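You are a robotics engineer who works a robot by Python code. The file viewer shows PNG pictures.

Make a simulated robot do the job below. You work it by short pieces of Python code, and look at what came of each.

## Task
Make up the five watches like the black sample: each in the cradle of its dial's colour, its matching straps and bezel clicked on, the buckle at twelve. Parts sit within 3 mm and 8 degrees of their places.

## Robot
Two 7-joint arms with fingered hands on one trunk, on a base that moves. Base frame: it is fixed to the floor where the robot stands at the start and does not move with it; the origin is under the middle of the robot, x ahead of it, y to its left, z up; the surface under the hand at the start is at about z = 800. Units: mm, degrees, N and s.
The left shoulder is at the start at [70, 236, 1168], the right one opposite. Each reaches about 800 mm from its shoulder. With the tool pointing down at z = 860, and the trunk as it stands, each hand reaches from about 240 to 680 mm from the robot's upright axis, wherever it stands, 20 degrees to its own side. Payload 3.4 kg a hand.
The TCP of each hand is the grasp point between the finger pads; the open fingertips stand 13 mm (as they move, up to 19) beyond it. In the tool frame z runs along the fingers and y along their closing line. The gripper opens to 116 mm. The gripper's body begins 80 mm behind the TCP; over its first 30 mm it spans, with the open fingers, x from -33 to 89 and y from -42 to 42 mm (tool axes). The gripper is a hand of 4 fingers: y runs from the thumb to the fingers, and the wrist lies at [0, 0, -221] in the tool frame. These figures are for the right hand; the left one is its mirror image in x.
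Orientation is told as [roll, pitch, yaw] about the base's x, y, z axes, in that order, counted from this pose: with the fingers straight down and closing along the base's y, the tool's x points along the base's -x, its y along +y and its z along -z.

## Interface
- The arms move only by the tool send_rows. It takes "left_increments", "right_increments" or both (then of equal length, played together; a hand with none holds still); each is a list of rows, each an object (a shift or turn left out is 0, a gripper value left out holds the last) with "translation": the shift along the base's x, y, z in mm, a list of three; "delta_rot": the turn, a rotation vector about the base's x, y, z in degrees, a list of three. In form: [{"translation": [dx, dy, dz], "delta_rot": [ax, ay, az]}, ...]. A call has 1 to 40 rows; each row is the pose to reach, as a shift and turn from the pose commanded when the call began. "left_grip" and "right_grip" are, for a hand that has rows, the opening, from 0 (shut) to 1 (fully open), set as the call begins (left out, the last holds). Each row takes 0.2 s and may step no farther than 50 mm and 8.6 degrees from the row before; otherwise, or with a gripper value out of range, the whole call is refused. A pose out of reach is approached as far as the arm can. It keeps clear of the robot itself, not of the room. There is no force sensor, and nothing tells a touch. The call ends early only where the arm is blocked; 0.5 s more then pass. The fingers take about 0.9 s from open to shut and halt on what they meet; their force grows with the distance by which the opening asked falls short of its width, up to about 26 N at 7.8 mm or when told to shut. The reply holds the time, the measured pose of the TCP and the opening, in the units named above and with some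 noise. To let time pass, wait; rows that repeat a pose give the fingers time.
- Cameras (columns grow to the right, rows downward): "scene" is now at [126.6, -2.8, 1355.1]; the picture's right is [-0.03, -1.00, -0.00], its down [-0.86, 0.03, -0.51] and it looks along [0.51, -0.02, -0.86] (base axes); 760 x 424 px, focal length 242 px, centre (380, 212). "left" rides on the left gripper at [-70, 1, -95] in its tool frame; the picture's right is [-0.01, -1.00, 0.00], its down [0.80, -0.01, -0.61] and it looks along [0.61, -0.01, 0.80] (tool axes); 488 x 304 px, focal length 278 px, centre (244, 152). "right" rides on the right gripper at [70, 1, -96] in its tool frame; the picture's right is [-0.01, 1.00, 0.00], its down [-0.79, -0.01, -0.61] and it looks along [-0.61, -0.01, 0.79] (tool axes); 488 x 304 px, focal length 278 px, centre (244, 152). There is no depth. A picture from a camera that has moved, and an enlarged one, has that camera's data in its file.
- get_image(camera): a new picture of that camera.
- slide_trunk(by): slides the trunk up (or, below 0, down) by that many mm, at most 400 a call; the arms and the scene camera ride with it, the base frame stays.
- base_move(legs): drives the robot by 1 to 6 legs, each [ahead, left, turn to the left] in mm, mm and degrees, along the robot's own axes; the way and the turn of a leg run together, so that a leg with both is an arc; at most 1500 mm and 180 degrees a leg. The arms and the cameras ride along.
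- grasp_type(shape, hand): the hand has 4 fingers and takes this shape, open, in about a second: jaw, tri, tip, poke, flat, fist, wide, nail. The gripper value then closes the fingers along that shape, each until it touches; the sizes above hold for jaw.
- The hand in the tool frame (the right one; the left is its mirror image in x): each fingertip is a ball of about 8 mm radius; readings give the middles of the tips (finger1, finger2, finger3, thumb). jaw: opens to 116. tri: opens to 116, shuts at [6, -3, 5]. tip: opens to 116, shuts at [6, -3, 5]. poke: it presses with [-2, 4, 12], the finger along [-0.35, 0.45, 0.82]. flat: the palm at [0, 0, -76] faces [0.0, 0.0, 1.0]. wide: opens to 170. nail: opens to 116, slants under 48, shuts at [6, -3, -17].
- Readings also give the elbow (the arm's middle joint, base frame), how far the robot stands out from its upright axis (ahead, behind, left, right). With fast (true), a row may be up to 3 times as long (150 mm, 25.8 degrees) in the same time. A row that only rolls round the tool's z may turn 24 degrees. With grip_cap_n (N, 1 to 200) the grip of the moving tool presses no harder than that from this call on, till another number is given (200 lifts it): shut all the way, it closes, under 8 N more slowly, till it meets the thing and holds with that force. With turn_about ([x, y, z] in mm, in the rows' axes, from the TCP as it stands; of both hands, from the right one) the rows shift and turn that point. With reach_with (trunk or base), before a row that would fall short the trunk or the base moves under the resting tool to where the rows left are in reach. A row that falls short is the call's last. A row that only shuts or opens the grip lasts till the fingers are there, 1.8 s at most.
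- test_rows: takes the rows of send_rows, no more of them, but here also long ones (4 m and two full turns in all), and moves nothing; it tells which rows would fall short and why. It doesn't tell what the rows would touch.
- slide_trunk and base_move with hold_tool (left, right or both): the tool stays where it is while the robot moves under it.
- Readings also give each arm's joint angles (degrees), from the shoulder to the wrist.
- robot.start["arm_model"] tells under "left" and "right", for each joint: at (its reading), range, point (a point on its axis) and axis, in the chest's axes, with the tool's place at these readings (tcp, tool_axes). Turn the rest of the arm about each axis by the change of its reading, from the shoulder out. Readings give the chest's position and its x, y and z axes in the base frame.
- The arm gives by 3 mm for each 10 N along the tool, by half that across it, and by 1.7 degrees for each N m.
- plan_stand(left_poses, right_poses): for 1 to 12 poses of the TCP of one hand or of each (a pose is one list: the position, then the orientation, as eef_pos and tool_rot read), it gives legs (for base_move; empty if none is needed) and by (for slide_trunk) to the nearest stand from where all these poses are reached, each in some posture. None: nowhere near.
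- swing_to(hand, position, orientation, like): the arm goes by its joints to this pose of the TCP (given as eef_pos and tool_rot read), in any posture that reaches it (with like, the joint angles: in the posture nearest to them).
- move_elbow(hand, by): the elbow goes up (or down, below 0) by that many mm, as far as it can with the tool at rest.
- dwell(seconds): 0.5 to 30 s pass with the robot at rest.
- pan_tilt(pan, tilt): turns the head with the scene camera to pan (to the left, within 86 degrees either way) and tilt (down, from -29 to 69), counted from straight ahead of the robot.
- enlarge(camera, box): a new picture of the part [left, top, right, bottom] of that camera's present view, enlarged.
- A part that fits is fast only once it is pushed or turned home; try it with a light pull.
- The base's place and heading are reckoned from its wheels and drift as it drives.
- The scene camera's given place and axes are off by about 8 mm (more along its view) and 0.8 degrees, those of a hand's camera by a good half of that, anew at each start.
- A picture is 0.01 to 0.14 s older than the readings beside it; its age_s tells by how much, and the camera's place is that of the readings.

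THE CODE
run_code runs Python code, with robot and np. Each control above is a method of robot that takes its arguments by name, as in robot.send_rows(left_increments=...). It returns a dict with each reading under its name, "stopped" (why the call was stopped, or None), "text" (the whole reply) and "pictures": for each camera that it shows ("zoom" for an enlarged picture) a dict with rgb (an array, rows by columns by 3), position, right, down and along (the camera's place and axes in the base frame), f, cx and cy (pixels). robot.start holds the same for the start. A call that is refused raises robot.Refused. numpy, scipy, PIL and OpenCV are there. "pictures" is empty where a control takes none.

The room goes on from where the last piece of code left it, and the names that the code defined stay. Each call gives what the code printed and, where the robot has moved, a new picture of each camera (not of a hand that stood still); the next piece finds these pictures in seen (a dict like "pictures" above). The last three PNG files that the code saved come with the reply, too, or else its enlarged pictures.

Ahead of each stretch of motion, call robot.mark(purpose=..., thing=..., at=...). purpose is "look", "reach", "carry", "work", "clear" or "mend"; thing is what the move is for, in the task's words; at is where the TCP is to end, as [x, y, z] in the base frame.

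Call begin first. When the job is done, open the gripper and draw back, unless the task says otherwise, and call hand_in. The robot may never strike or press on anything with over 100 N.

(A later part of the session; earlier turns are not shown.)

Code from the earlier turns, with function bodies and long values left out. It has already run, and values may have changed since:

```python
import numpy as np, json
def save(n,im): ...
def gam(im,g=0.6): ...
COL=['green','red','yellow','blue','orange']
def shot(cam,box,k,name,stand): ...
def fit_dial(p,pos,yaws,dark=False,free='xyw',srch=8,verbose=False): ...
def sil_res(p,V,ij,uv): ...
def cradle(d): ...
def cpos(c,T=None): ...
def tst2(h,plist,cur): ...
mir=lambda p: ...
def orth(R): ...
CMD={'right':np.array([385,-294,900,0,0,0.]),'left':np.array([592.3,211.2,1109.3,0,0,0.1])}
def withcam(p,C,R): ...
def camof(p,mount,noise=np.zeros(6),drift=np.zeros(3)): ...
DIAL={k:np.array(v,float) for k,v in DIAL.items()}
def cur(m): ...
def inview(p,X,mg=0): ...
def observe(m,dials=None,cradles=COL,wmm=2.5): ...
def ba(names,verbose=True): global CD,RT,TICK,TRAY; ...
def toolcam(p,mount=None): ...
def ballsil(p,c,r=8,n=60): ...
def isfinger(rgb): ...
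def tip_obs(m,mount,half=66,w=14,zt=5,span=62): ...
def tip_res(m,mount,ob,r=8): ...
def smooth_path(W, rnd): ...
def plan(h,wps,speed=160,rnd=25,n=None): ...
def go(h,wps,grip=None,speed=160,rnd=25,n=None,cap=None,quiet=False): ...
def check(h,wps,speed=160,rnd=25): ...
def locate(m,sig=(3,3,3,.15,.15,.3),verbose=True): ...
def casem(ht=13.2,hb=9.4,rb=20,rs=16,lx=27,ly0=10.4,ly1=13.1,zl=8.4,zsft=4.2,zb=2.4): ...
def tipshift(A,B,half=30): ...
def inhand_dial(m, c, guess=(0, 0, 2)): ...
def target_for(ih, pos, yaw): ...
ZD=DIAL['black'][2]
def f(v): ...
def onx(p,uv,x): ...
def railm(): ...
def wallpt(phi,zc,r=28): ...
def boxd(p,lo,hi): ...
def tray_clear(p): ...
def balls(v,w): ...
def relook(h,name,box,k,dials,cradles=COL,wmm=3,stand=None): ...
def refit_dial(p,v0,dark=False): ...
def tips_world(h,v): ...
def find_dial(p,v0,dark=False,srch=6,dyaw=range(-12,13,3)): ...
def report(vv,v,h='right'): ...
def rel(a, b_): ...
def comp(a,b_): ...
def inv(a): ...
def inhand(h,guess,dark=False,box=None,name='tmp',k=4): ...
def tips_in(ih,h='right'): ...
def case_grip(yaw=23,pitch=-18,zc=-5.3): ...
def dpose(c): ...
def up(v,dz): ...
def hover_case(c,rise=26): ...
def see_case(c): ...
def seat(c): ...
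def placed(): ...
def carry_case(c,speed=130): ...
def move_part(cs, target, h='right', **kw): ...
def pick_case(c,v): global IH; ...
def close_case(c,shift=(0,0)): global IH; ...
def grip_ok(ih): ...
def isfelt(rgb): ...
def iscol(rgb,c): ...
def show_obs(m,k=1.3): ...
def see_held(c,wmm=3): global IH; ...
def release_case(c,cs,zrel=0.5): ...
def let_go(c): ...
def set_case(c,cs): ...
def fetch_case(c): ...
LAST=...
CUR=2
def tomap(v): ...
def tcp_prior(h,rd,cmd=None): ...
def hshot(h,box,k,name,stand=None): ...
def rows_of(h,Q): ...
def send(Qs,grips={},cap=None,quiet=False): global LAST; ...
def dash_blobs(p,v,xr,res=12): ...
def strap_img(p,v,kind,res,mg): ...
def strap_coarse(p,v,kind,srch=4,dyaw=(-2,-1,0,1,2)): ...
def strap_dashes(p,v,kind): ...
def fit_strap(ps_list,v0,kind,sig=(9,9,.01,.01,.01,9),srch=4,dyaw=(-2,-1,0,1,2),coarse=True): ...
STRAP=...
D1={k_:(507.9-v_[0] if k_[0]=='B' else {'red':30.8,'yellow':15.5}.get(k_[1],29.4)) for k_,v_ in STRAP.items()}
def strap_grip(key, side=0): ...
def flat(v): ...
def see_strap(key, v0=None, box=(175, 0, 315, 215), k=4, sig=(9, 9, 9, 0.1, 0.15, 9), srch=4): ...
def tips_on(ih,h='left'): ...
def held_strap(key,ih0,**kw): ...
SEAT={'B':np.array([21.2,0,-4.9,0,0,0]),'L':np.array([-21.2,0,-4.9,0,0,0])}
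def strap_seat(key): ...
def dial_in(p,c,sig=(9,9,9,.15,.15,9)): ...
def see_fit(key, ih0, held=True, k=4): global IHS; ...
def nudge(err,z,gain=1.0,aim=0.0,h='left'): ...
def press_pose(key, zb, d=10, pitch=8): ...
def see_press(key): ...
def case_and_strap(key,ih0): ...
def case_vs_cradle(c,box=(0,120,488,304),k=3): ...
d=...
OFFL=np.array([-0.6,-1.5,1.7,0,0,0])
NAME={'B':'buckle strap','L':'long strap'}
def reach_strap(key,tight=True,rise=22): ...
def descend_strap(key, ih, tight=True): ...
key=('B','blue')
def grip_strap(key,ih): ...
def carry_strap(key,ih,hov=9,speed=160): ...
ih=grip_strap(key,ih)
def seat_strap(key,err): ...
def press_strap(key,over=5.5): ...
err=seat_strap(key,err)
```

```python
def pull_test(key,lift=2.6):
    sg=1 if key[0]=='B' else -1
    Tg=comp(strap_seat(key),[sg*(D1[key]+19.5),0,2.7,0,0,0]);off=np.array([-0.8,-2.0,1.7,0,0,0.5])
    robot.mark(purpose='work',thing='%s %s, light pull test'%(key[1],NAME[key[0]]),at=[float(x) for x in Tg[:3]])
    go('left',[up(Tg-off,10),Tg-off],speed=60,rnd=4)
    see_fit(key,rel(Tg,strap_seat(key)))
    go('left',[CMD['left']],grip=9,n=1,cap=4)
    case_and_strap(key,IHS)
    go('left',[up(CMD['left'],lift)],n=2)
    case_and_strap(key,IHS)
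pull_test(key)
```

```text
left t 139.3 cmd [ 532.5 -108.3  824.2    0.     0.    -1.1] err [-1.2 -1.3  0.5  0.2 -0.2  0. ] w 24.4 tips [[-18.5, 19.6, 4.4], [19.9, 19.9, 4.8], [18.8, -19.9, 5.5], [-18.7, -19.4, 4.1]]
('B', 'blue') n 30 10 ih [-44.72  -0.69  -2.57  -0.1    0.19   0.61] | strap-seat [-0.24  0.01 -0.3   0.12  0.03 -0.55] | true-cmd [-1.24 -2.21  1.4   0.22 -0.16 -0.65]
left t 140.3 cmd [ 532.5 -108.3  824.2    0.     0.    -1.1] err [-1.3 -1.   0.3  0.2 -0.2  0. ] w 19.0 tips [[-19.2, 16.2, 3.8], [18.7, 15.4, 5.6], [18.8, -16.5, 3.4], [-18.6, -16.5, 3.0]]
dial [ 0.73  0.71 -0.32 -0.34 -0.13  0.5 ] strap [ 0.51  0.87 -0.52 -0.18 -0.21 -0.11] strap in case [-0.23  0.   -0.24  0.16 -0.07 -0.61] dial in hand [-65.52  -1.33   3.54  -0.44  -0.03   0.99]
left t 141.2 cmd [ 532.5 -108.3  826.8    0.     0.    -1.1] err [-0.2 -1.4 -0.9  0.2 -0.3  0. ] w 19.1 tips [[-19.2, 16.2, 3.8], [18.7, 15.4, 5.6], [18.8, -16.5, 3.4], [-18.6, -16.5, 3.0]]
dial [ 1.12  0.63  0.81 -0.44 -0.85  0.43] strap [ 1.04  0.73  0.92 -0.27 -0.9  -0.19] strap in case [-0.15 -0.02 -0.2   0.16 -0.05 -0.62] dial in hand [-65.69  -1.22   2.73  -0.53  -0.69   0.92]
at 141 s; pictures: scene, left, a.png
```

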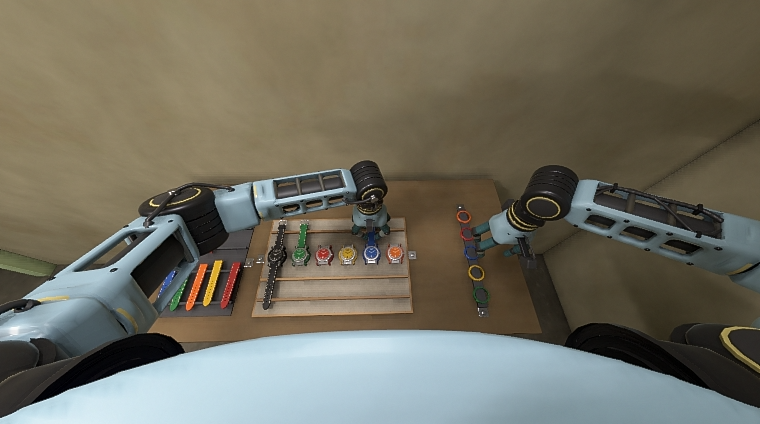

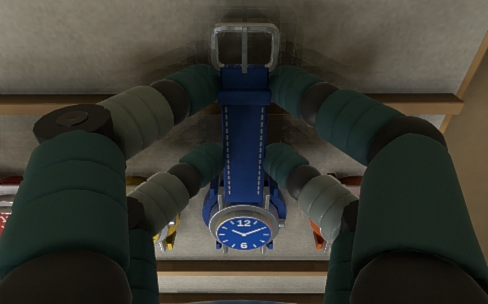

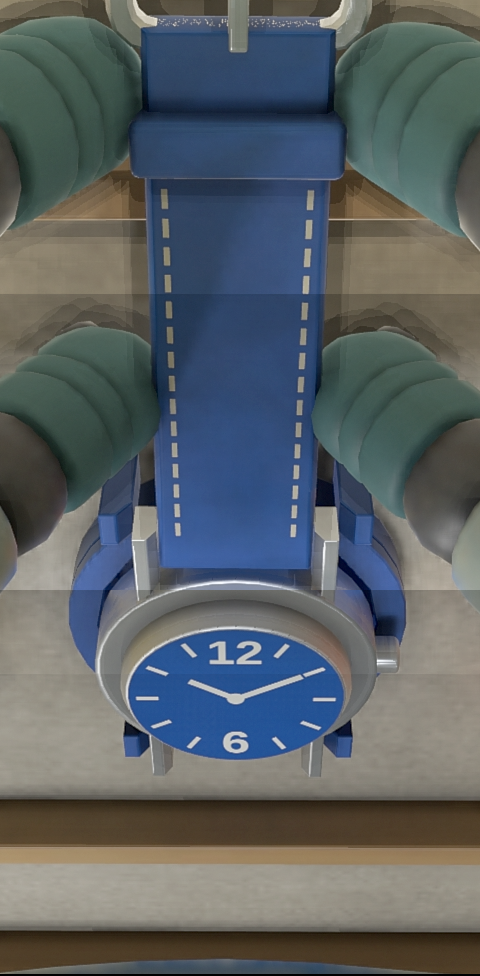

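```python
go('left',[up(CMD['left'],-2.8)],n=2)
robot.mark(purpose='clear',thing='blue buckle strap',at=[float(x) for x in CMD['left'][:3]+[0,0,25]])
go('left',[CMD['left']],grip=24.3,n=1)
d=case_vs_cradle('blue');DIAL['blue']=np.r_[d[:2],ZD,d[5]]
def descend_strap(key,ih,tight=True):
    s0=-1.4 if tight else 0;s1=(-3.2 if key[0]=='B' else -2.4) if tight else 0
    v=CMD['left'].copy();Sv=comp(np.r_[v[:3],0,0,v[5]],ih);Sv[3:5]=0
    zoff=STRAP[key][2]-Sv[2]   # true minus command now
    a=comp(Sv,strap_grip(key,s0));b_=comp(Sv,strap_grip(key,s1));dz=-0.7*max(0,1.8-zoff)-0.2
    if abs(a[5]-v[5])<0.5: a[5]=b_[5]=v[5]
    go('left',[up(a,9),up(a,3.5+dz),up(b_,dz)],speed=40,rnd=1.5)
    ih=see_strap(key,comp(tcp_prior('left',LAST,CMD['left']),inv(strap_grip(key,s1/2))),box=(175,0,315,230),srch=3)
    if ih is not None: print(tips_on(ih))
    return ih
def fetch_strap(key,tight=True):
    ih=reach_strap(key,tight)
    if ih is None: return
    e=ih-inv(up(strap_grip(key,-1.4 if tight else 0),14))
    if abs(e[0])>2.5 or abs(e[1])>4 or abs(e[5])>4: print('strap not where expected',e.round(1));return
    ih=descend_strap(key,ih,tight)
    if ih is None or -5-ih[2]>0.3: print('not down');return
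    ih=grip_strap(key,ih)
    if ih is None: return
    return carry_strap(key,ih)
key=('B','red');err=fetch_strap(key)
```

```text
left t 141.9 cmd [ 532.5 -108.3  824.     0.     0.    -1.1] err [-0.2 -0.6  1.1  0.2 -0.2  0. ] w 19.1 tips [[-19.2, 16.2, 3.8], [18.7, 15.4, 5.6], [18.8, -16.5, 3.4], [-18.6, -16.5, 3.0]]
left t 143.0 cmd [ 532.5 -108.3  824.     0.     0.    -1.1] err [-0.2 -0.3  1.   0.2 -0.2  0. ] w 24.5 tips [[-18.7, 19.5, 4.5], [18.6, 20.6, 4.1], [18.9, -18.8, 5.4], [-18.6, -19.4, 3.9]]
({}, {'yellow': 10, 'blue': 32, 'orange': 16})
W true tcp [ 531.3  -108.21  825.32    0.1    -0.11   -1.01] minus cmd [-1.19  0.12  1.32  0.1  -0.11  0.08] med res 0.22
case - seat [-0.08  0.18 -0.02 -0.27  0.19  0.84]
left t 147.8 cmd [527.5 335.8 831.6   0.    0.   -0.2] err [-1.3 -1.3  0.8  0.3  0.3  0. ] w 24.8 tips [[-20.0, 20.5, 3.3], [18.6, 20.6, 4.1], [19.5, -19.9, 5.3], [-18.5, -21.5, 5.2]]
('B', 'red') n 30 res 0.04 in hand [-44.86   1.13 -16.89  -0.18  -0.22  -0.03]
left t 148.9 cmd [527.  333.7 817.1   0.    0.   -0.2] err [-0.7 -2.1  1.   0.3  0.3  0. ] w 24.6 tips [[-20.0, 20.5, 3.3], [18.6, 20.6, 4.1], [19.5, -19.9, 5.3], [-18.5, -21.5, 5.2]]
('B', 'red') n 30 res 0.06 in hand [-44.74   3.21  -2.87  -0.09  -0.08  -1.88]
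[(64.1, 19.4, -0.5), (25.6, 18.2, -1.2), (26.0, -22.3, -2.5), (64.0, -22.6, -2.5)]
left t 149.7 cmd [527.  333.7 817.1   0.    0.   -0.2] err [-0.8 -2.3  1.   0.3  0.3  0. ] w 18.0 tips [[-19.6, 16.6, 4.7], [18.8, 16.3, 4.0], [18.9, -15.5, 4.9], [-19.1, -16.9, 3.9]]
('B', 'red') n 30 res 0.03 in hand [-44.67   0.13  -2.42   0.19  -0.13  -0.42]
[(64.1, 16.9, -2.5), (25.7, 16.4, -1.7), (25.9, -15.4, -2.5), (63.9, -16.6, -1.6)]
left t 153.8 cmd [532.9  20.6 832.8  -0.2   0.1   0.4] err [-1.8 -0.8  0.2 -0.2  0.2 -0.1] w 18.7 tips [[-19.6, 16.6, 4.7], [18.8, 16.3, 4.0], [18.9, -15.5, 4.9], [-19.1, -16.9, 3.9]]
('B', 'red') n 30 10 ih [-44.63   0.28  -2.37   0.54  -0.47  -0.71] | strap-seat [-1.62  1.24  8.3   0.29 -0.32 -0.27] | true-cmd [-2.25 -0.39  0.93 -0.06  0.03  0.02]
at 154 s; pictures: scene, left, a.png
```

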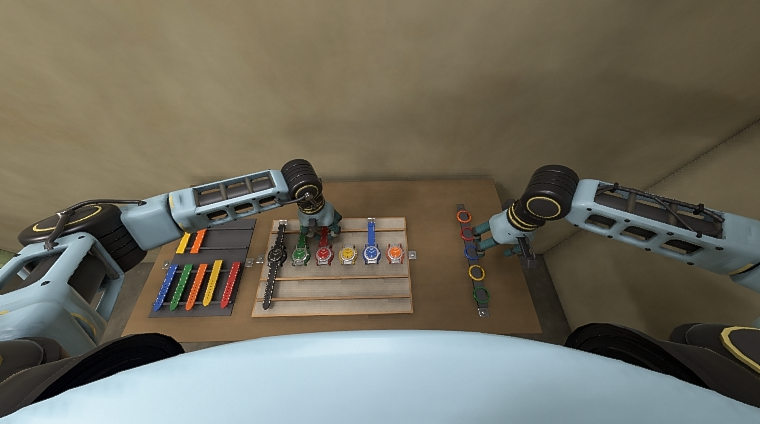

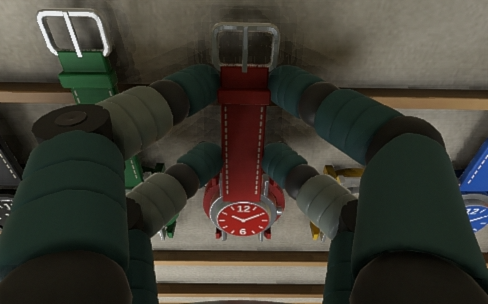

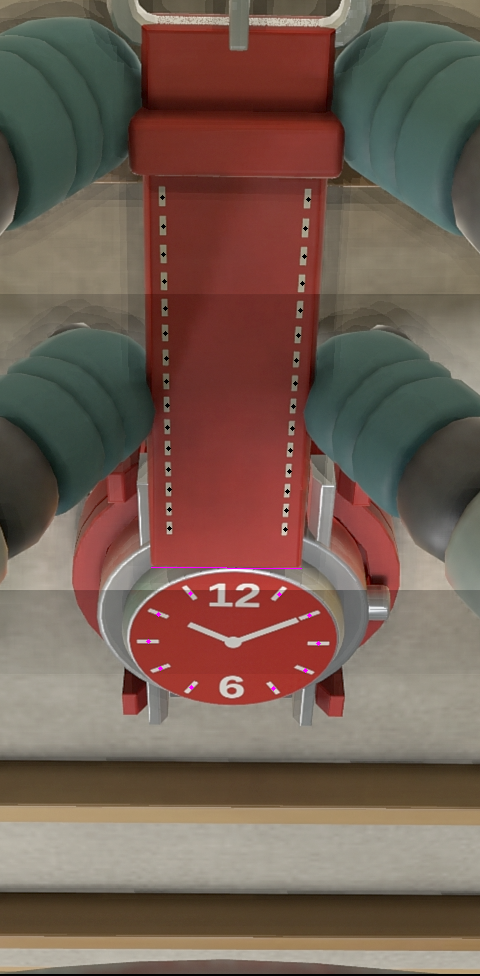

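```python
def finish_strap(key,err):
    err=seat_strap(key,err)
    if err is None: return False
    post=press_strap(key)
    sg=1 if key[0]=='B' else -1
    ok=post is not None and abs(post[1])<0.1 and abs(post[0]-SNAPX[key[0]])<0.15
    print('SNAPPED' if ok else 'SNAP UNCLEAR');return ok
SNAPX={'B':-0.24,'L':0.0}
ok=finish_strap(key,err)
```

```text
left t 154.7 cmd [534.4  19.6 828.7  -0.2   0.1   0.4] err [-0.6 -1.3  0.6 -0.2  0.2 -0.1] w 19.0 tips [[-19.6, 16.6, 4.7], [18.8, 16.3, 4.0], [19.9, -15.0, 4.1], [-19.1, -16.9, 3.9]]
('B', 'red') n 30 10 ih [-44.62   1.05  -1.87  -0.44  -0.03  -1.24] | strap-seat [ 0.89  0.69  5.54 -0.7   0.15 -0.79] | true-cmd [-1.33 -0.72  1.75 -0.07  0.07  0.02]
left t 155.6 cmd [534.1  19.1 822.   -0.2   0.1   0.4] err [ 0.2 -0.6  2.  -0.2  0.2 -0.1] w 19.4 tips [[-19.6, 16.6, 4.7], [18.8, 16.3, 4.0], [19.9, -15.0, 4.1], [-19.1, -16.9, 3.9]]
('B', 'red') n 30 10 ih [-44.63   0.89  -1.48   0.37  -0.08  -1.13] | strap-seat [ 1.89  0.27 -0.34  0.09  0.09 -0.73] | true-cmd [ 0.06 -0.53  2.23 -0.09  0.04 -0.02]
not seated
at 156 s; pictures: scene, left, a.png
```

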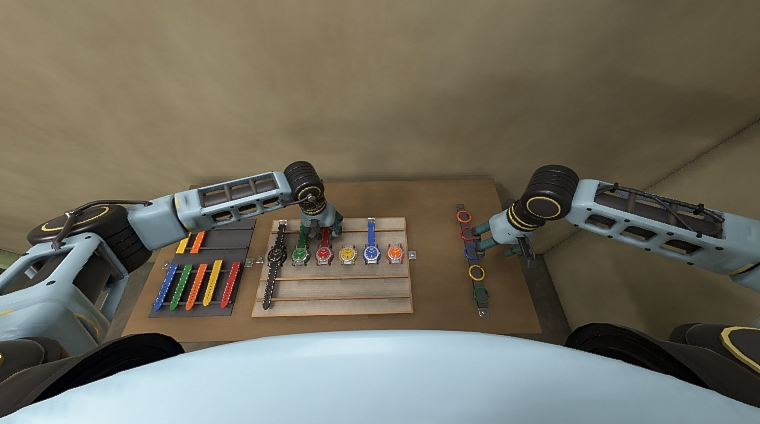

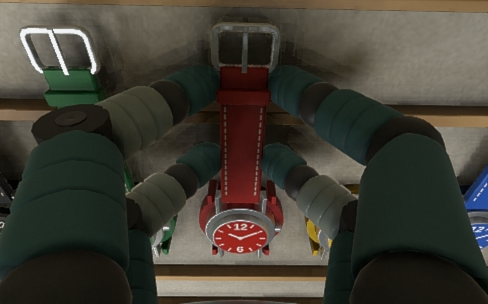

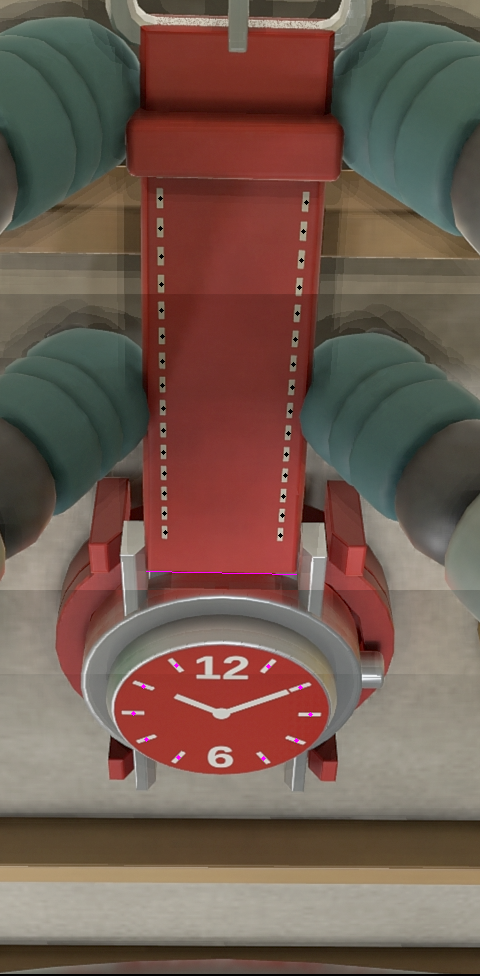

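```python
def slide_in(key,err):
    sg=1 if key[0]=='B' else -1
    for i in range(2):
        if -0.7<err[0]*sg<0.8: break
        go('left',[CMD['left']+[-(err[0]-0.1*sg)*1.15,-err[1]*0.5,0.7 if i==0 else 0,0,0,0]],n=2)
        err=see_fit(key,IHS)
    return err
def seat_strap(key,err):
    sg=1 if key[0]=='B' else -1;aim=0.2*sg
    if abs(err[1])>0.7 or abs(err[0]-aim)>0.7:
        go('left',[nudge(err,7,0.7,aim),nudge(err,4.2,0.7,aim)],speed=30,rnd=1.5)
        err=see_fit(key,IHS)
        if err is None or abs(err[1])>1.5 or abs(err[0]-aim)>1.6: print('not lined up');return None
    go('left',[nudge(err,min(4.0,err[2]-1),0.8,aim),nudge(err,-1.0,0.8,aim)],speed=30,rnd=1)
    err=see_fit(key,IHS)
    if err is None or err[2]>0.8 or abs(err[1])>0.8: print('not seated');return None
    err=slide_in(key,err)
    if not -0.9<err[0]*sg<1.1: print('not slid in');return None
    return err
def snapped(key,post):
    ok=post is not None and abs(post[1])<0.1 and abs(post[0]-SNAPX[key[0]])<0.15
    print('SNAPPED' if ok else 'SNAP UNCLEAR');return ok
err=slide_in(key,np.array([1.89,0.27,-0.34,0,0,0]))
if -0.9<err[0]<1.1 and err[2]<0.8: ok=snapped(key,press_strap(key))
```

```text
left t 156.3 cmd [532.   19.  822.7  -0.2   0.1   0.4] err [ 1.3 -0.2  1.1 -0.2  0.2 -0.1] w 19.5 tips [[-19.6, 16.6, 4.7], [18.8, 16.3, 4.0], [19.9, -15.0, 4.1], [-19.1, -16.9, 3.9]]
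('B', 'red') n 30 10 ih [-44.74   0.49  -1.06   0.41   0.06  -0.71] | strap-seat [-0.32 -0.   -0.37  0.11  0.12 -0.77] | true-cmd [ 0.01 -0.63  1.17 -0.12 -0.05 -0.48]
left t 157.1 cmd [532.   19.  822.7  -0.2   0.1   0.4] err [ 1.1 -0.4 -0.8 -0.2  0.2 -0.1] w 23.4 tips [[-18.3, 18.4, 4.7], [18.2, 19.0, 3.9], [19.0, -18.5, 4.0], [-19.1, -19.0, 3.9]]
('B', 'red') n 30 10 ih [-44.6   -0.02  -0.49   0.42  -0.    -0.43] | strap-seat [-0.22 -0.01 -0.27  0.14  0.1  -0.69] | true-cmd [-0.03 -0.29  0.67 -0.09 -0.03 -0.68]
left t 158.8 cmd [516.   19.8 843.5   0.   -8.   -0. ] err [ 0.2 -1.4 -0.7  0.   0.2 -0. ] w 25.5 tips [[-18.0, 20.7, 4.6], [18.4, 19.9, 4.2], [18.6, -19.3, 4.9], [-19.0, -19.5, 3.9]]
left t 161.6 cmd [516.   19.8 834.    0.   -8.   -0. ] err [ 0.2 -0.9  4.2  0.   0.5 -0. ] w 0.0 tips [[-19.2, 6.2, 4.3], [18.7, 4.7, 5.0], [18.6, -5.7, 3.8], [-19.6, -4.9, 4.4]]
case tilt [-0.24  0.3 ] true-cmd [-0.85 -0.68  5.92  0.08  0.16 -0.5 ] strap-seat [-0.12  0.01 -0.45  0.08 -0.26 -0.64] 10
tips over seat [(47.2, 6.3, 15.1), (9.8, 5.1, 9.2), (9.6, -5.3, 10.4), (47.6, -4.9, 15.0)]
left t 162.5 cmd [516.   19.8 844.5   0.   -8.   -0. ] err [-1.1 -2.8  0.9 -0.1  0.2 -0.1] w 0.0 tips [[-19.2, 6.2, 4.3], [18.8, 5.1, 5.2], [18.6, -5.7, 3.8], [-19.6, -4.9, 4.4]]
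left t 163.8 cmd [527.9  19.8 842.9   0.    0.   -0. ] err [ 0.1 -3.1  0.9  0.   0.  -0.1] w 23.8 tips [[-18.3, 20.0, 4.3], [18.7, 20.3, 5.0], [18.2, -19.6, 5.6], [-18.8, -19.6, 4.7]]
('B', 'red') n 30 10 ih [-39.1    0.59 -21.33   0.06   0.19  -0.12] | strap-seat [-0.22  0.01 -0.37  0.1   0.11 -0.7 ] | true-cmd [-1.47 -1.88  1.32  0.04 -0.08 -0.58]
SNAPPED
at 164 s; pictures: scene, left, a.png
```

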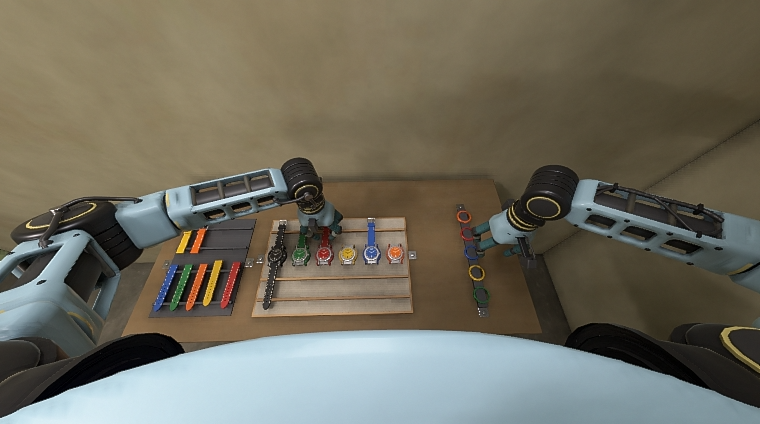

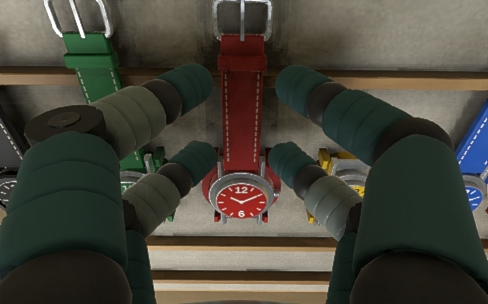

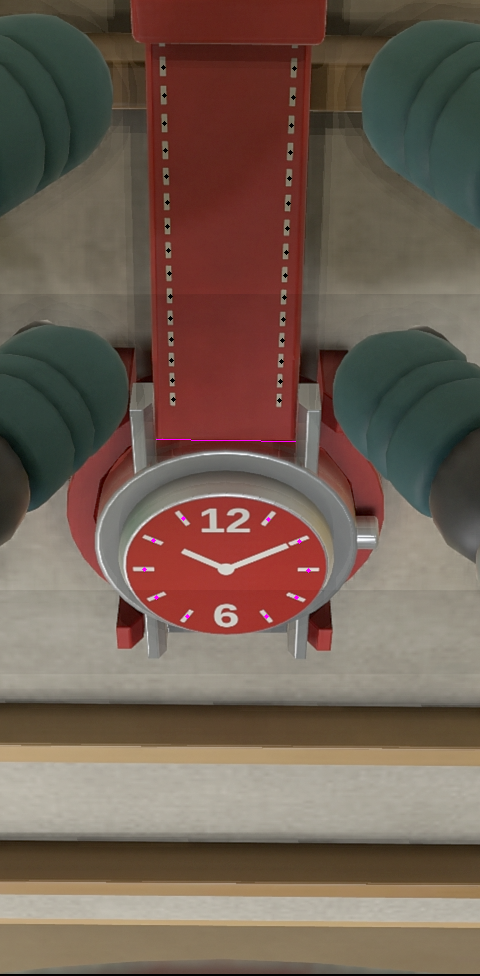

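```python
key=('B','orange');err=fetch_strap(key)
```

```text
left t 167.7 cmd [527.5 374.7 831.6   0.    0.   -0.2] err [ 0.6 -2.1 -1.2  0.1  0.   0.1] w 24.0 tips [[-18.3, 20.0, 4.3], [18.7, 20.3, 5.0], [18.2, -19.6, 5.6], [-18.8, -19.6, 4.7]]
('B', 'orange') n 30 res 0.05 in hand [-46.67   1.01 -14.16  -0.04   0.04  -0.11]
left t 168.9 cmd [525.1 372.5 818.    0.    0.   -0.2] err [-0.3 -1.  -0.8  0.1  0.   0.1] w 24.0 tips [[-18.3, 20.0, 4.3], [18.7, 20.3, 5.0], [18.2, -19.6, 5.6], [-18.8, -19.6, 4.7]]
('B', 'orange') n 30 res 0.04 in hand [-42.98   2.81  -2.88   0.01   0.04  -1.46]
[(60.8, 18.7, -1.4), (23.8, 18.1, -2.1), (25.3, -21.8, -2.7), (62.3, -20.8, -1.8)]
left t 169.7 cmd [525.1 372.5 818.    0.    0.   -0.2] err [-0.3 -1.  -1.1  0.1  0.   0.2] w 18.6 tips [[-19.0, 15.8, 3.7], [19.1, 16.3, 4.3], [18.7, -15.7, 4.4], [-19.2, -17.0, 4.1]]
('B', 'orange') n 30 res 0.03 in hand [-43.14  -0.25  -1.68  -0.37   0.35  -0.11]
[(62.1, 16.2, -1.5), (24.0, 16.6, -2.4), (24.5, -15.4, -2.7), (62.4, -16.6, -2.1)]
left t 175.9 cmd [ 530.3 -171.2  832.4    0.4   -0.4    0. ] err [-0.3 -0.8 -0.3  0.   0.2 -0.1] w 18.6 tips [[-19.0, 15.8, 3.7], [19.1, 16.3, 4.3], [18.7, -15.7, 4.4], [-19.2, -17.0, 4.1]]
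('B', 'orange') n 30 10 ih [-43.04  -0.45  -1.81  -0.15   0.34   0.03] | strap-seat [-0.83  1.31  7.96  0.3  -0.01  0.16] | true-cmd [-1.53  0.03  0.78  0.08  0.    0.03]
at 176 s; pictures: scene, left, a.png
```

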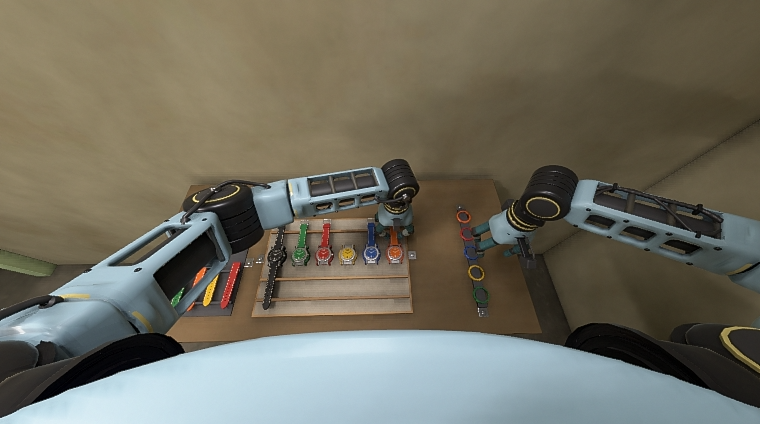

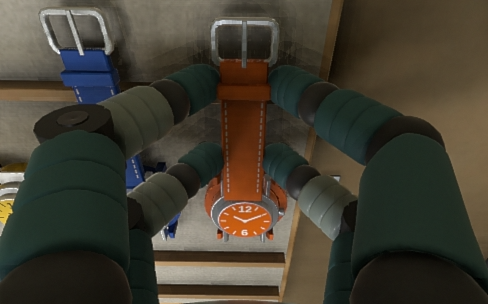

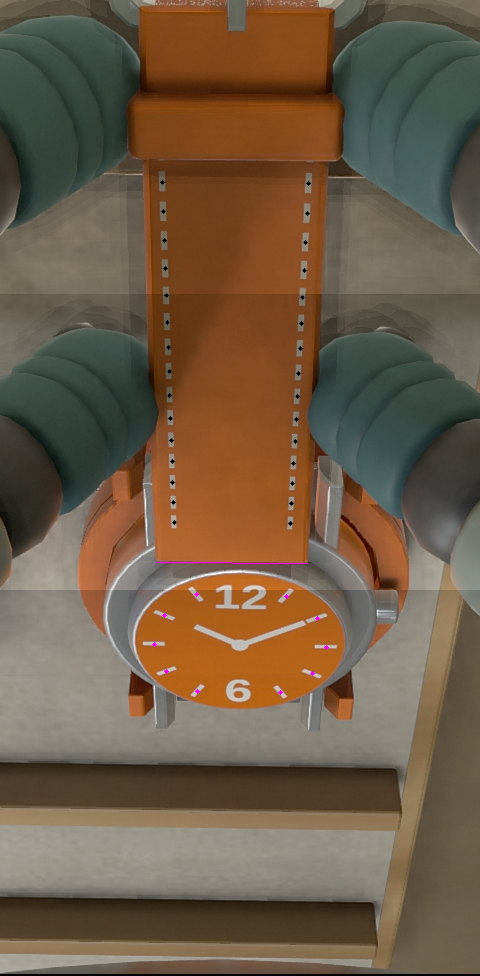

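```python
MEANOFF=np.array([-0.4,-1.1,1.7])
def cur_off(key,err):
    tv=comp(strap_seat(key),comp(err,inv(IHS)));return (tv-CMD['left'])[:3]
def aimat(key,err,z,aim,keep=0.5):
    o=cur_off(key,err);pred=keep*o+(1-keep)*MEANOFF
    return CMD['left']+np.r_[np.array([aim-err[0],-err[1],z-err[2]])+o-pred,0,0,0]
def is_snap(key,e): return e is not None and abs(e[1])<0.07 and abs(e[0]-SNAPX[key[0]])<0.13 and e[2]<0.2
def seat_strap(key,err,push=2.6):
    sg=1 if key[0]=='B' else -1;aim=0.25*sg
    if abs(err[1])>0.7 or abs(err[0]-aim)>0.7:
        b_=aimat(key,err,4.3,aim);go('left',[up(b_,2.0),b_],speed=30,rnd=1.5)
        err=see_fit(key,IHS)
        if err is None or abs(err[1])>1.5 or abs(err[0]-aim)>1.6: print('not lined up');return None
    b_=aimat(key,err,-push,aim,0.65);go('left',[up(b_,push+min(4.0,err[2]-1)),b_],speed=30,rnd=1)
    err=see_fit(key,IHS)
    if err is None or err[2]>0.8 or abs(err[1])>0.8: print('not seated');return None
    if not is_snap(key,err): err=slide_in(key,err)
    if not -0.9<err[0]*sg<1.1: print('not slid in');return None
    return err
def press_strap(key,pre,over=5.5):
    sg=1 if key[0]=='B' else -1
    off=np.r_[cur_off(key,pre)[:2]*0.5+OFFL[:2]*0.5,1.3,0,0,0]
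    Pp=press_pose(key,10)-off
    robot.mark(purpose='work',thing='%s %s, press home'%(key[1],NAME[key[0]]),at=[float(x) for x in Pp[:3]])
    go('left',[up(CMD['left'],13),up(Pp,4)],speed=80,rnd=7)
    Q=np.array([up(Pp,z) for z in(4,4,3.5,1.5,-1,-3.5,-over,-over)]);send({'left':Q},{'left':0},cap=10)
    see_press(key)
    robot.mark(purpose='clear',thing='%s %s'%(key[1],NAME[key[0]]),at=[float(x) for x in Pp[:3]+[0,0,15]])
    go('left',[up(Pp,5)],n=2)
    Hv=comp(strap_seat(key),[sg*(40 if sg>0 else 34),0,21,0,0,0])
    go('left',[Hv-off],grip=24.3,speed=90)
    return see_fit(key,rel(Hv,strap_seat(key)))
def finish_strap(key,err):
    err=seat_strap(key,err)
    if err is None: return False
    held=is_snap(key,err)
    robot.mark(purpose='clear',thing='%s %s'%(key[1],NAME[key[0]]),at=[float(x) for x in CMD['left'][:3]+[0,0,20]])
    go('left',[up(CMD['left'],1.5)],grip=24.3,n=2)
    pre=see_fit(key,IHS)
    if held and is_snap(key,pre): print('SNAPPED in the grip');return True
    post=press_strap(key,pre);print('SNAPPED' if is_snap(key,post) else 'SNAP UNCLEAR');return is_snap(key,post)
ok=finish_strap(key,err)
```

```text
left t 176.8 cmd [ 530.9 -171.9  828.3    0.4   -0.4    0. ] err [-1.5 -1.1 -0.2  0.   0.2 -0.1] w 18.6 tips [[-19.0, 15.8, 3.7], [19.1, 16.3, 4.3], [18.7, -15.7, 4.4], [-19.2, -17.0, 4.1]]
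('B', 'orange') n 30 10 ih [-43.04  -0.45  -1.8   -0.15   0.34   0.02] | strap-seat [-0.73  0.12  4.23  0.29  0.03  0.19] | true-cmd [-1.95 -0.4   1.14  0.07  0.04  0.05]
left t 177.9 cmd [ 531.3 -171.8  821.3    0.4   -0.4    0. ] err [ 0.3 -3.   1.9  0.   0.2 -0.1] w 18.9 tips [[-19.0, 15.8, 3.7], [19.1, 16.3, 4.3], [18.7, -15.7, 4.4], [-19.2, -17.0, 4.1]]
('B', 'orange') n 30 10 ih [-42.99  -0.08  -0.85  -0.34   0.56  -0.2 ] | strap-seat [-0.26 -0.06 -0.35  0.12  0.1   0.88] | true-cmd [-1.97 -0.38  2.73  0.08 -0.1   0.97]
left t 179.4 cmd [ 531.3 -171.8  822.8    0.4   -0.4    0. ] err [-0.8 -1.   0.1  0.   0.2 -0.1] w 23.4 tips [[-18.7, 19.3, 5.1], [18.8, 18.3, 4.5], [18.8, -18.6, 3.8], [-18.9, -18.6, 4.2]]
('B', 'orange') n 30 10 ih [-42.91  -1.15  -0.21  -0.35   0.34   0.44] | strap-seat [-0.25 -0.06 -0.31  0.1   0.01  0.88] | true-cmd [-2.03  0.22  0.55  0.08  0.03  0.33]
SNAPPED in the grip
at 179 s; pictures: scene, left, a.png
```

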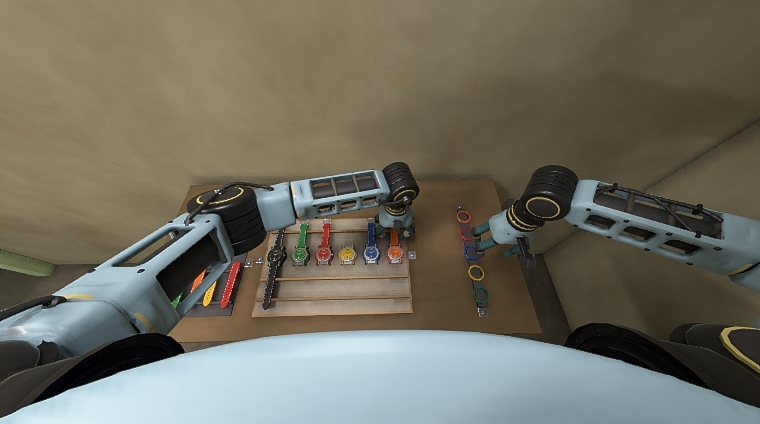

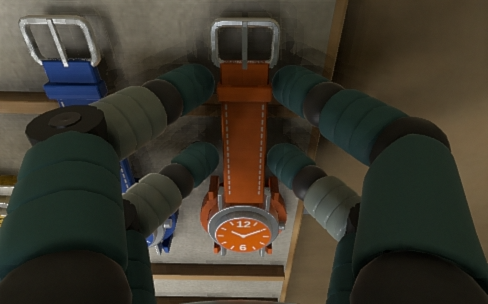

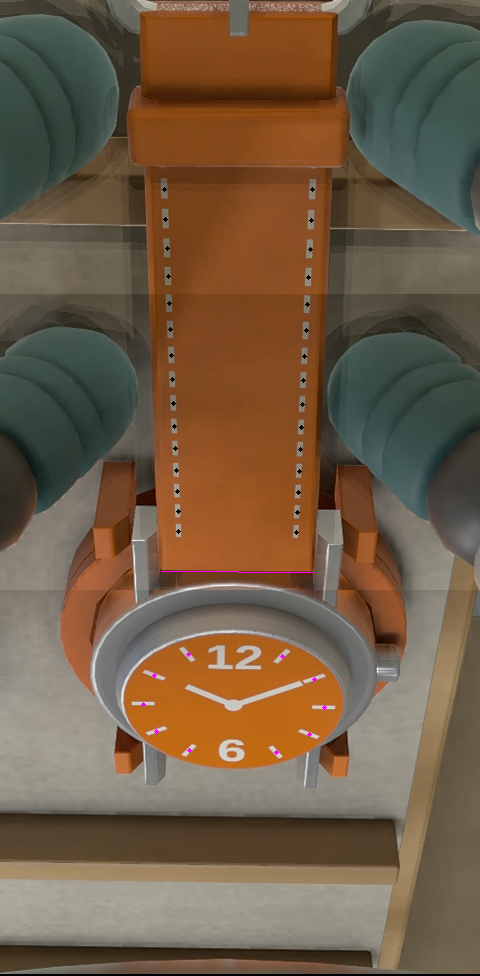

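```python
def finish_strap(key,err):
    err=seat_strap(key,err)
    if err is None: return False
    held=is_snap(key,err)
    robot.mark(purpose='clear',thing='%s %s'%(key[1],NAME[key[0]]),at=[float(x) for x in CMD['left'][:3]+[0,0,20]])
    go('left',[up(CMD['left'],1.2)],grip=29,n=2)
    pre=see_fit(key,IHS)
    if held and is_snap(key,pre): print('SNAPPED in the grip');return True
    post=press_strap(key,pre);print('SNAPPED' if is_snap(key,post) else 'SNAP UNCLEAR');return is_snap(key,post)
def is_snap(key,e):
    if e is None: return False
    sg=1 if key[0]=='B' else -1
    return abs(e[1]+0.02+sg*np.radians(e[5])*2.7)<0.06 and abs(e[0]-SNAPX[key[0]])<0.13 and e[2]<0.2
key=('B','yellow');err=fetch_strap(key,tight=False)
```

```text
left t 185.2 cmd [527.5 415.1 831.6   0.    0.   -0.2] err [-0.1 -0.1  1.7  0.1 -0.1  0.1] w 24.5 tips [[-18.9, 20.0, 5.3], [19.0, 20.2, 4.4], [19.1, -20.3, 3.8], [-19.2, -19.6, 3.6]]
('B', 'yellow') n 30 res 0.04 in hand [-45.26  -1.33 -17.33  -0.03   0.14   0.01]
left t 186.4 cmd [526.4 413.8 816.7   0.    0.   -0.2] err [-0.8  0.8  1.5  0.  -0.1  0.1] w 24.5 tips [[-18.9, 20.0, 5.3], [19.0, 20.2, 4.4], [19.1, -20.3, 3.8], [-19.2, -19.6, 3.6]]
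('B', 'yellow') n 30 res 0.03 in hand [-44.06   0.32  -2.35   0.01   0.16   0.01]
[(63.0, 19.7, -2.8), (25.1, 19.9, -2.0), (25.0, -20.6, -1.4), (63.3, -19.9, -1.1)]
left t 187.5 cmd [526.4 413.8 816.7   0.    0.   -0.2] err [-0.8  0.5  1.4  0.  -0.1  0.1] w 18.5 tips [[-18.9, 16.5, 4.1], [19.0, 14.8, 4.3], [18.5, -17.4, 4.3], [-19.1, -17.1, 3.4]]
('B', 'yellow') n 30 res 0.04 in hand [-44.03  -1.37  -2.03   0.5    0.     0.73]
[(63.1, 17.0, -2.2), (25.2, 15.8, -2.4), (25.3, -16.4, -2.1), (62.9, -16.5, -1.2)]
left t 193.0 cmd [531.4 -43.8 832.5  -0.5  -0.   -0.9] err [-0.2 -0.8  0.4 -0.2  0.2  0. ] w 18.3 tips [[-18.9, 16.5, 4.1], [19.0, 14.8, 4.3], [18.5, -17.4, 4.3], [-19.1, -17.1, 3.4]]
('B', 'yellow') n 30 10 ih [-43.98  -1.03  -2.08  -0.26   0.11   0.49] | strap-seat [ 0.28  0.86  8.89 -0.88  0.18 -0.26] | true-cmd [-0.38 -1.    1.59 -0.12  0.07 -0.03]
at 193 s; pictures: scene, left, a.png
```

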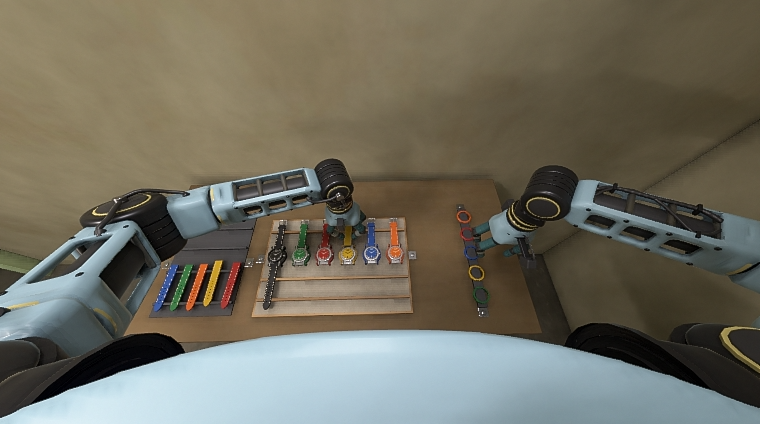

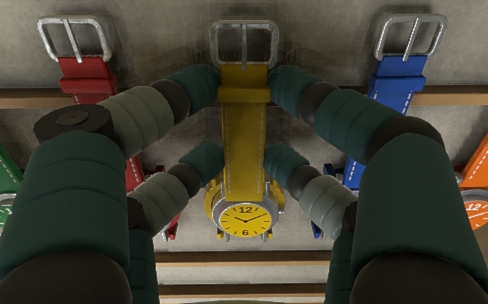

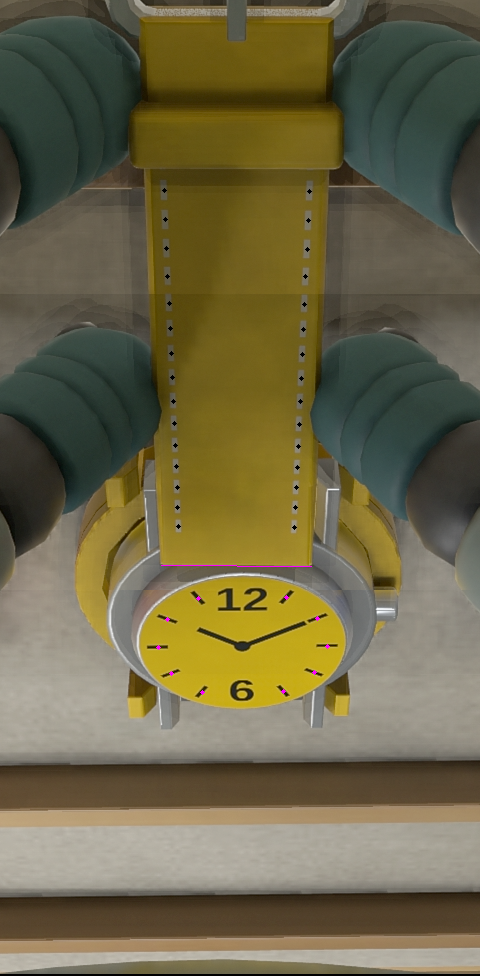

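```python
ok=finish_strap(key,err)
```

```text
left t 193.8 cmd [531.4 -44.6 827.9  -0.5  -0.   -0.9] err [-0.2 -1.   1.   0.2  0.3  0. ] w 18.4 tips [[-18.9, 16.5, 4.1], [19.0, 14.8, 4.3], [18.5, -17.4, 4.3], [-19.1, -17.1, 3.4]]
('B', 'yellow') n 30 10 ih [-43.98  -1.07  -2.27  -0.    -0.06   0.51] | strap-seat [-0.21 -0.1   4.56 -0.27  0.08 -0.2 ] | true-cmd [-0.85 -1.08  2.04  0.23  0.15  0.02]
left t 194.9 cmd [531.7 -44.5 820.8  -0.5  -0.   -0.9] err [ 0.7 -0.6  1.1  0.2  0.2  0. ] w 17.9 tips [[-19.0, 17.3, 4.5], [19.0, 14.8, 4.3], [18.7, -15.7, 4.4], [-19.1, -17.1, 3.4]]
('B', 'yellow') n 30 10 ih [-43.99  -1.09  -0.94   0.29   0.17   0.67] | strap-seat [-0.22  0.05 -0.5   0.02  0.12 -0.24] | true-cmd [-1.16 -1.18  2.84  0.23 -0.04 -0.18]
left t 196.2 cmd [531.7 -44.5 822.   -0.5  -0.   -0.9] err [ 0.7 -0.2 -0.6  0.3  0.2  0. ] w 29.0 tips [[-19.1, 22.3, 4.3], [19.5, 21.9, 5.1], [19.4, -22.0, 4.4], [-18.2, -22.1, 3.6]]
('B', 'yellow') n 30 10 ih [-44.08  -1.42  -0.38   0.25  -0.1    0.58] | strap-seat [-0.26 -0.02 -0.28  0.03 -0.   -0.24] | true-cmd [-1.1  -0.86  1.19  0.29  0.1  -0.1 ]
SNAPPED in the grip
at 196 s; pictures: scene, left, a.png
```

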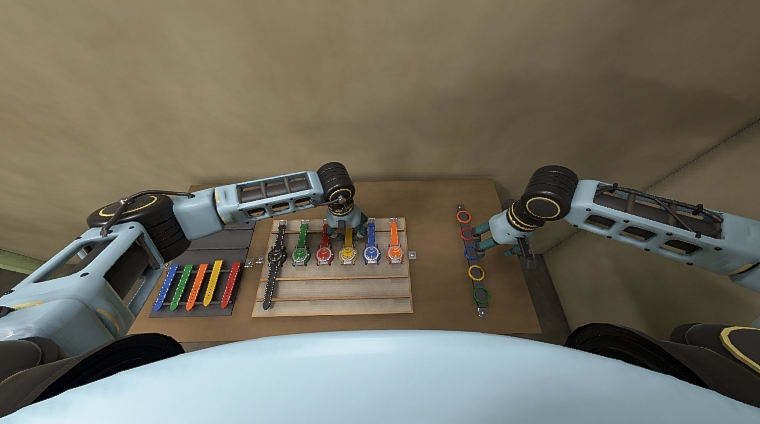

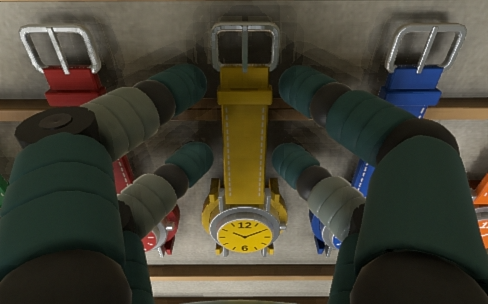

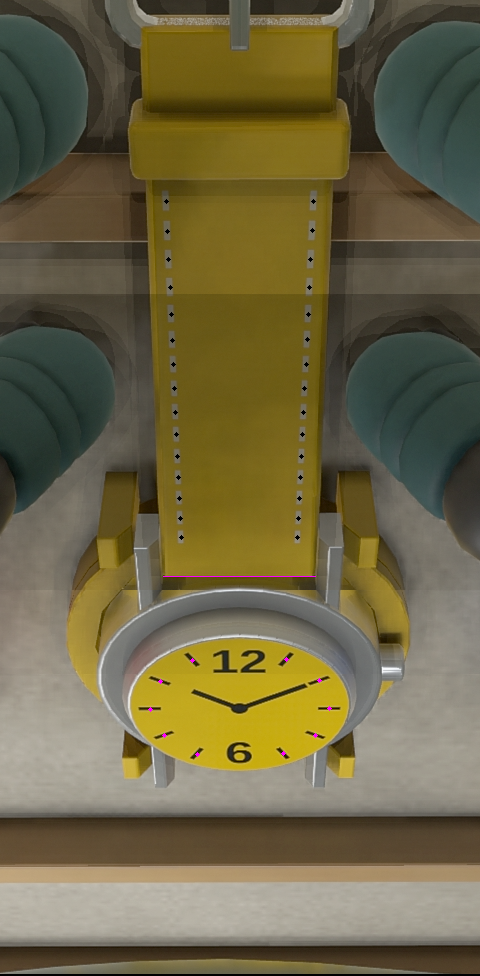

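```python
key=('L','red')
ih=reach_strap(key,tight=False)
def survey(name,box=(240,205,430,325),keys=()):
    m=shot('scene',list(box),6,name,CUR)
    observe(m,dials=['black'],wmm=3);locate(m,sig=(3,3,3,.15,.15,.3),verbose=False);print(observe(m,dials=['black'],wmm=1));locate(m,sig=(3,3,3,.15,.15,.3))
    p=cur(m)
    for c in placed():
        v_,ob,sc_,e=fit_dial(p,np.r_[DIAL[c][:2],ZD],[DIAL[c][3]],c=='yellow','xyw',3)
        if len(ob)>=8 and e<0.3:
            print(c,'case - seat',(v_-seat(c)).round(2)[[0,1,5]],len(ob),round(e,2),end=' ')
            if c!='black': DIAL[c]=np.r_[v_[:2],ZD,v_[5]]
            for kd in 'BL':
                if (kd,c) in keys or c=='black':
                    s_,obs,e=fit_strap(p,comp(v_,SEAT[kd]),kd,sig=(9,9,.01,.01,.01,9),srch=1,dyaw=(-1,0,1))
                    print('|',kd,None if s_ is None else rel(comp(v_,SEAT[kd]),s_).round(2)[[0,1,5]],len(obs[0][0]),end=' ')
            print()
        else: print(c,'not seen',len(ob))
    return m
DONE=[('B',c) for c in COL]
m=survey('S5',keys=DONE);save('b.png',m['rgb'])
```

```text
left t 200.2 cmd [402.8 252.6 831.6   0.    0.   -1.6] err [ 1.4 -0.3  0.8 -0.1  0.1  0.2] w 24.1 tips [[-18.4, 19.7, 4.8], [19.3, 20.7, 3.9], [18.9, -19.7, 3.6], [-18.8, -20.0, 5.2]]
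('L', 'red') n 56 res 0.05 in hand [ 48.46  -0.98 -16.32   0.03   0.03  -0.19]
({'black': 10}, {'green': 18, 'red': 40, 'yellow': 41, 'blue': 38, 'orange': 39})
S5 [-0.26 -0.4  -0.15  0.05  0.    0.02] 0.18
black case - seat [ 0.03 -0.02 -0.02] 10 0.08 | B [0.02 0.02 0.02] 30 | L [0.05 0.04 0.04] 56 
green case - seat [0.48 0.28 0.39] 10 0.07 | B [-0.04 -0.04  0.19] 30 
red case - seat [ 0.19 -0.25  0.65] 10 0.06 | B [ 0.    0.03 -0.66] 30 
yellow case - seat [ 0.51 -0.2   0.03] 10 0.1 | B [-0.02  0.02 -0.19] 30 
blue case - seat [-0.08  0.09  0.68] 10 0.08 | B [ 0.    0.01 -0.48] 30 
orange case - seat [-0.   -0.19 -0.43] 10 0.07 | B [ 0.   -0.02  0.98] 30
at 200 s; pictures: scene, left, a.png, b.png
```

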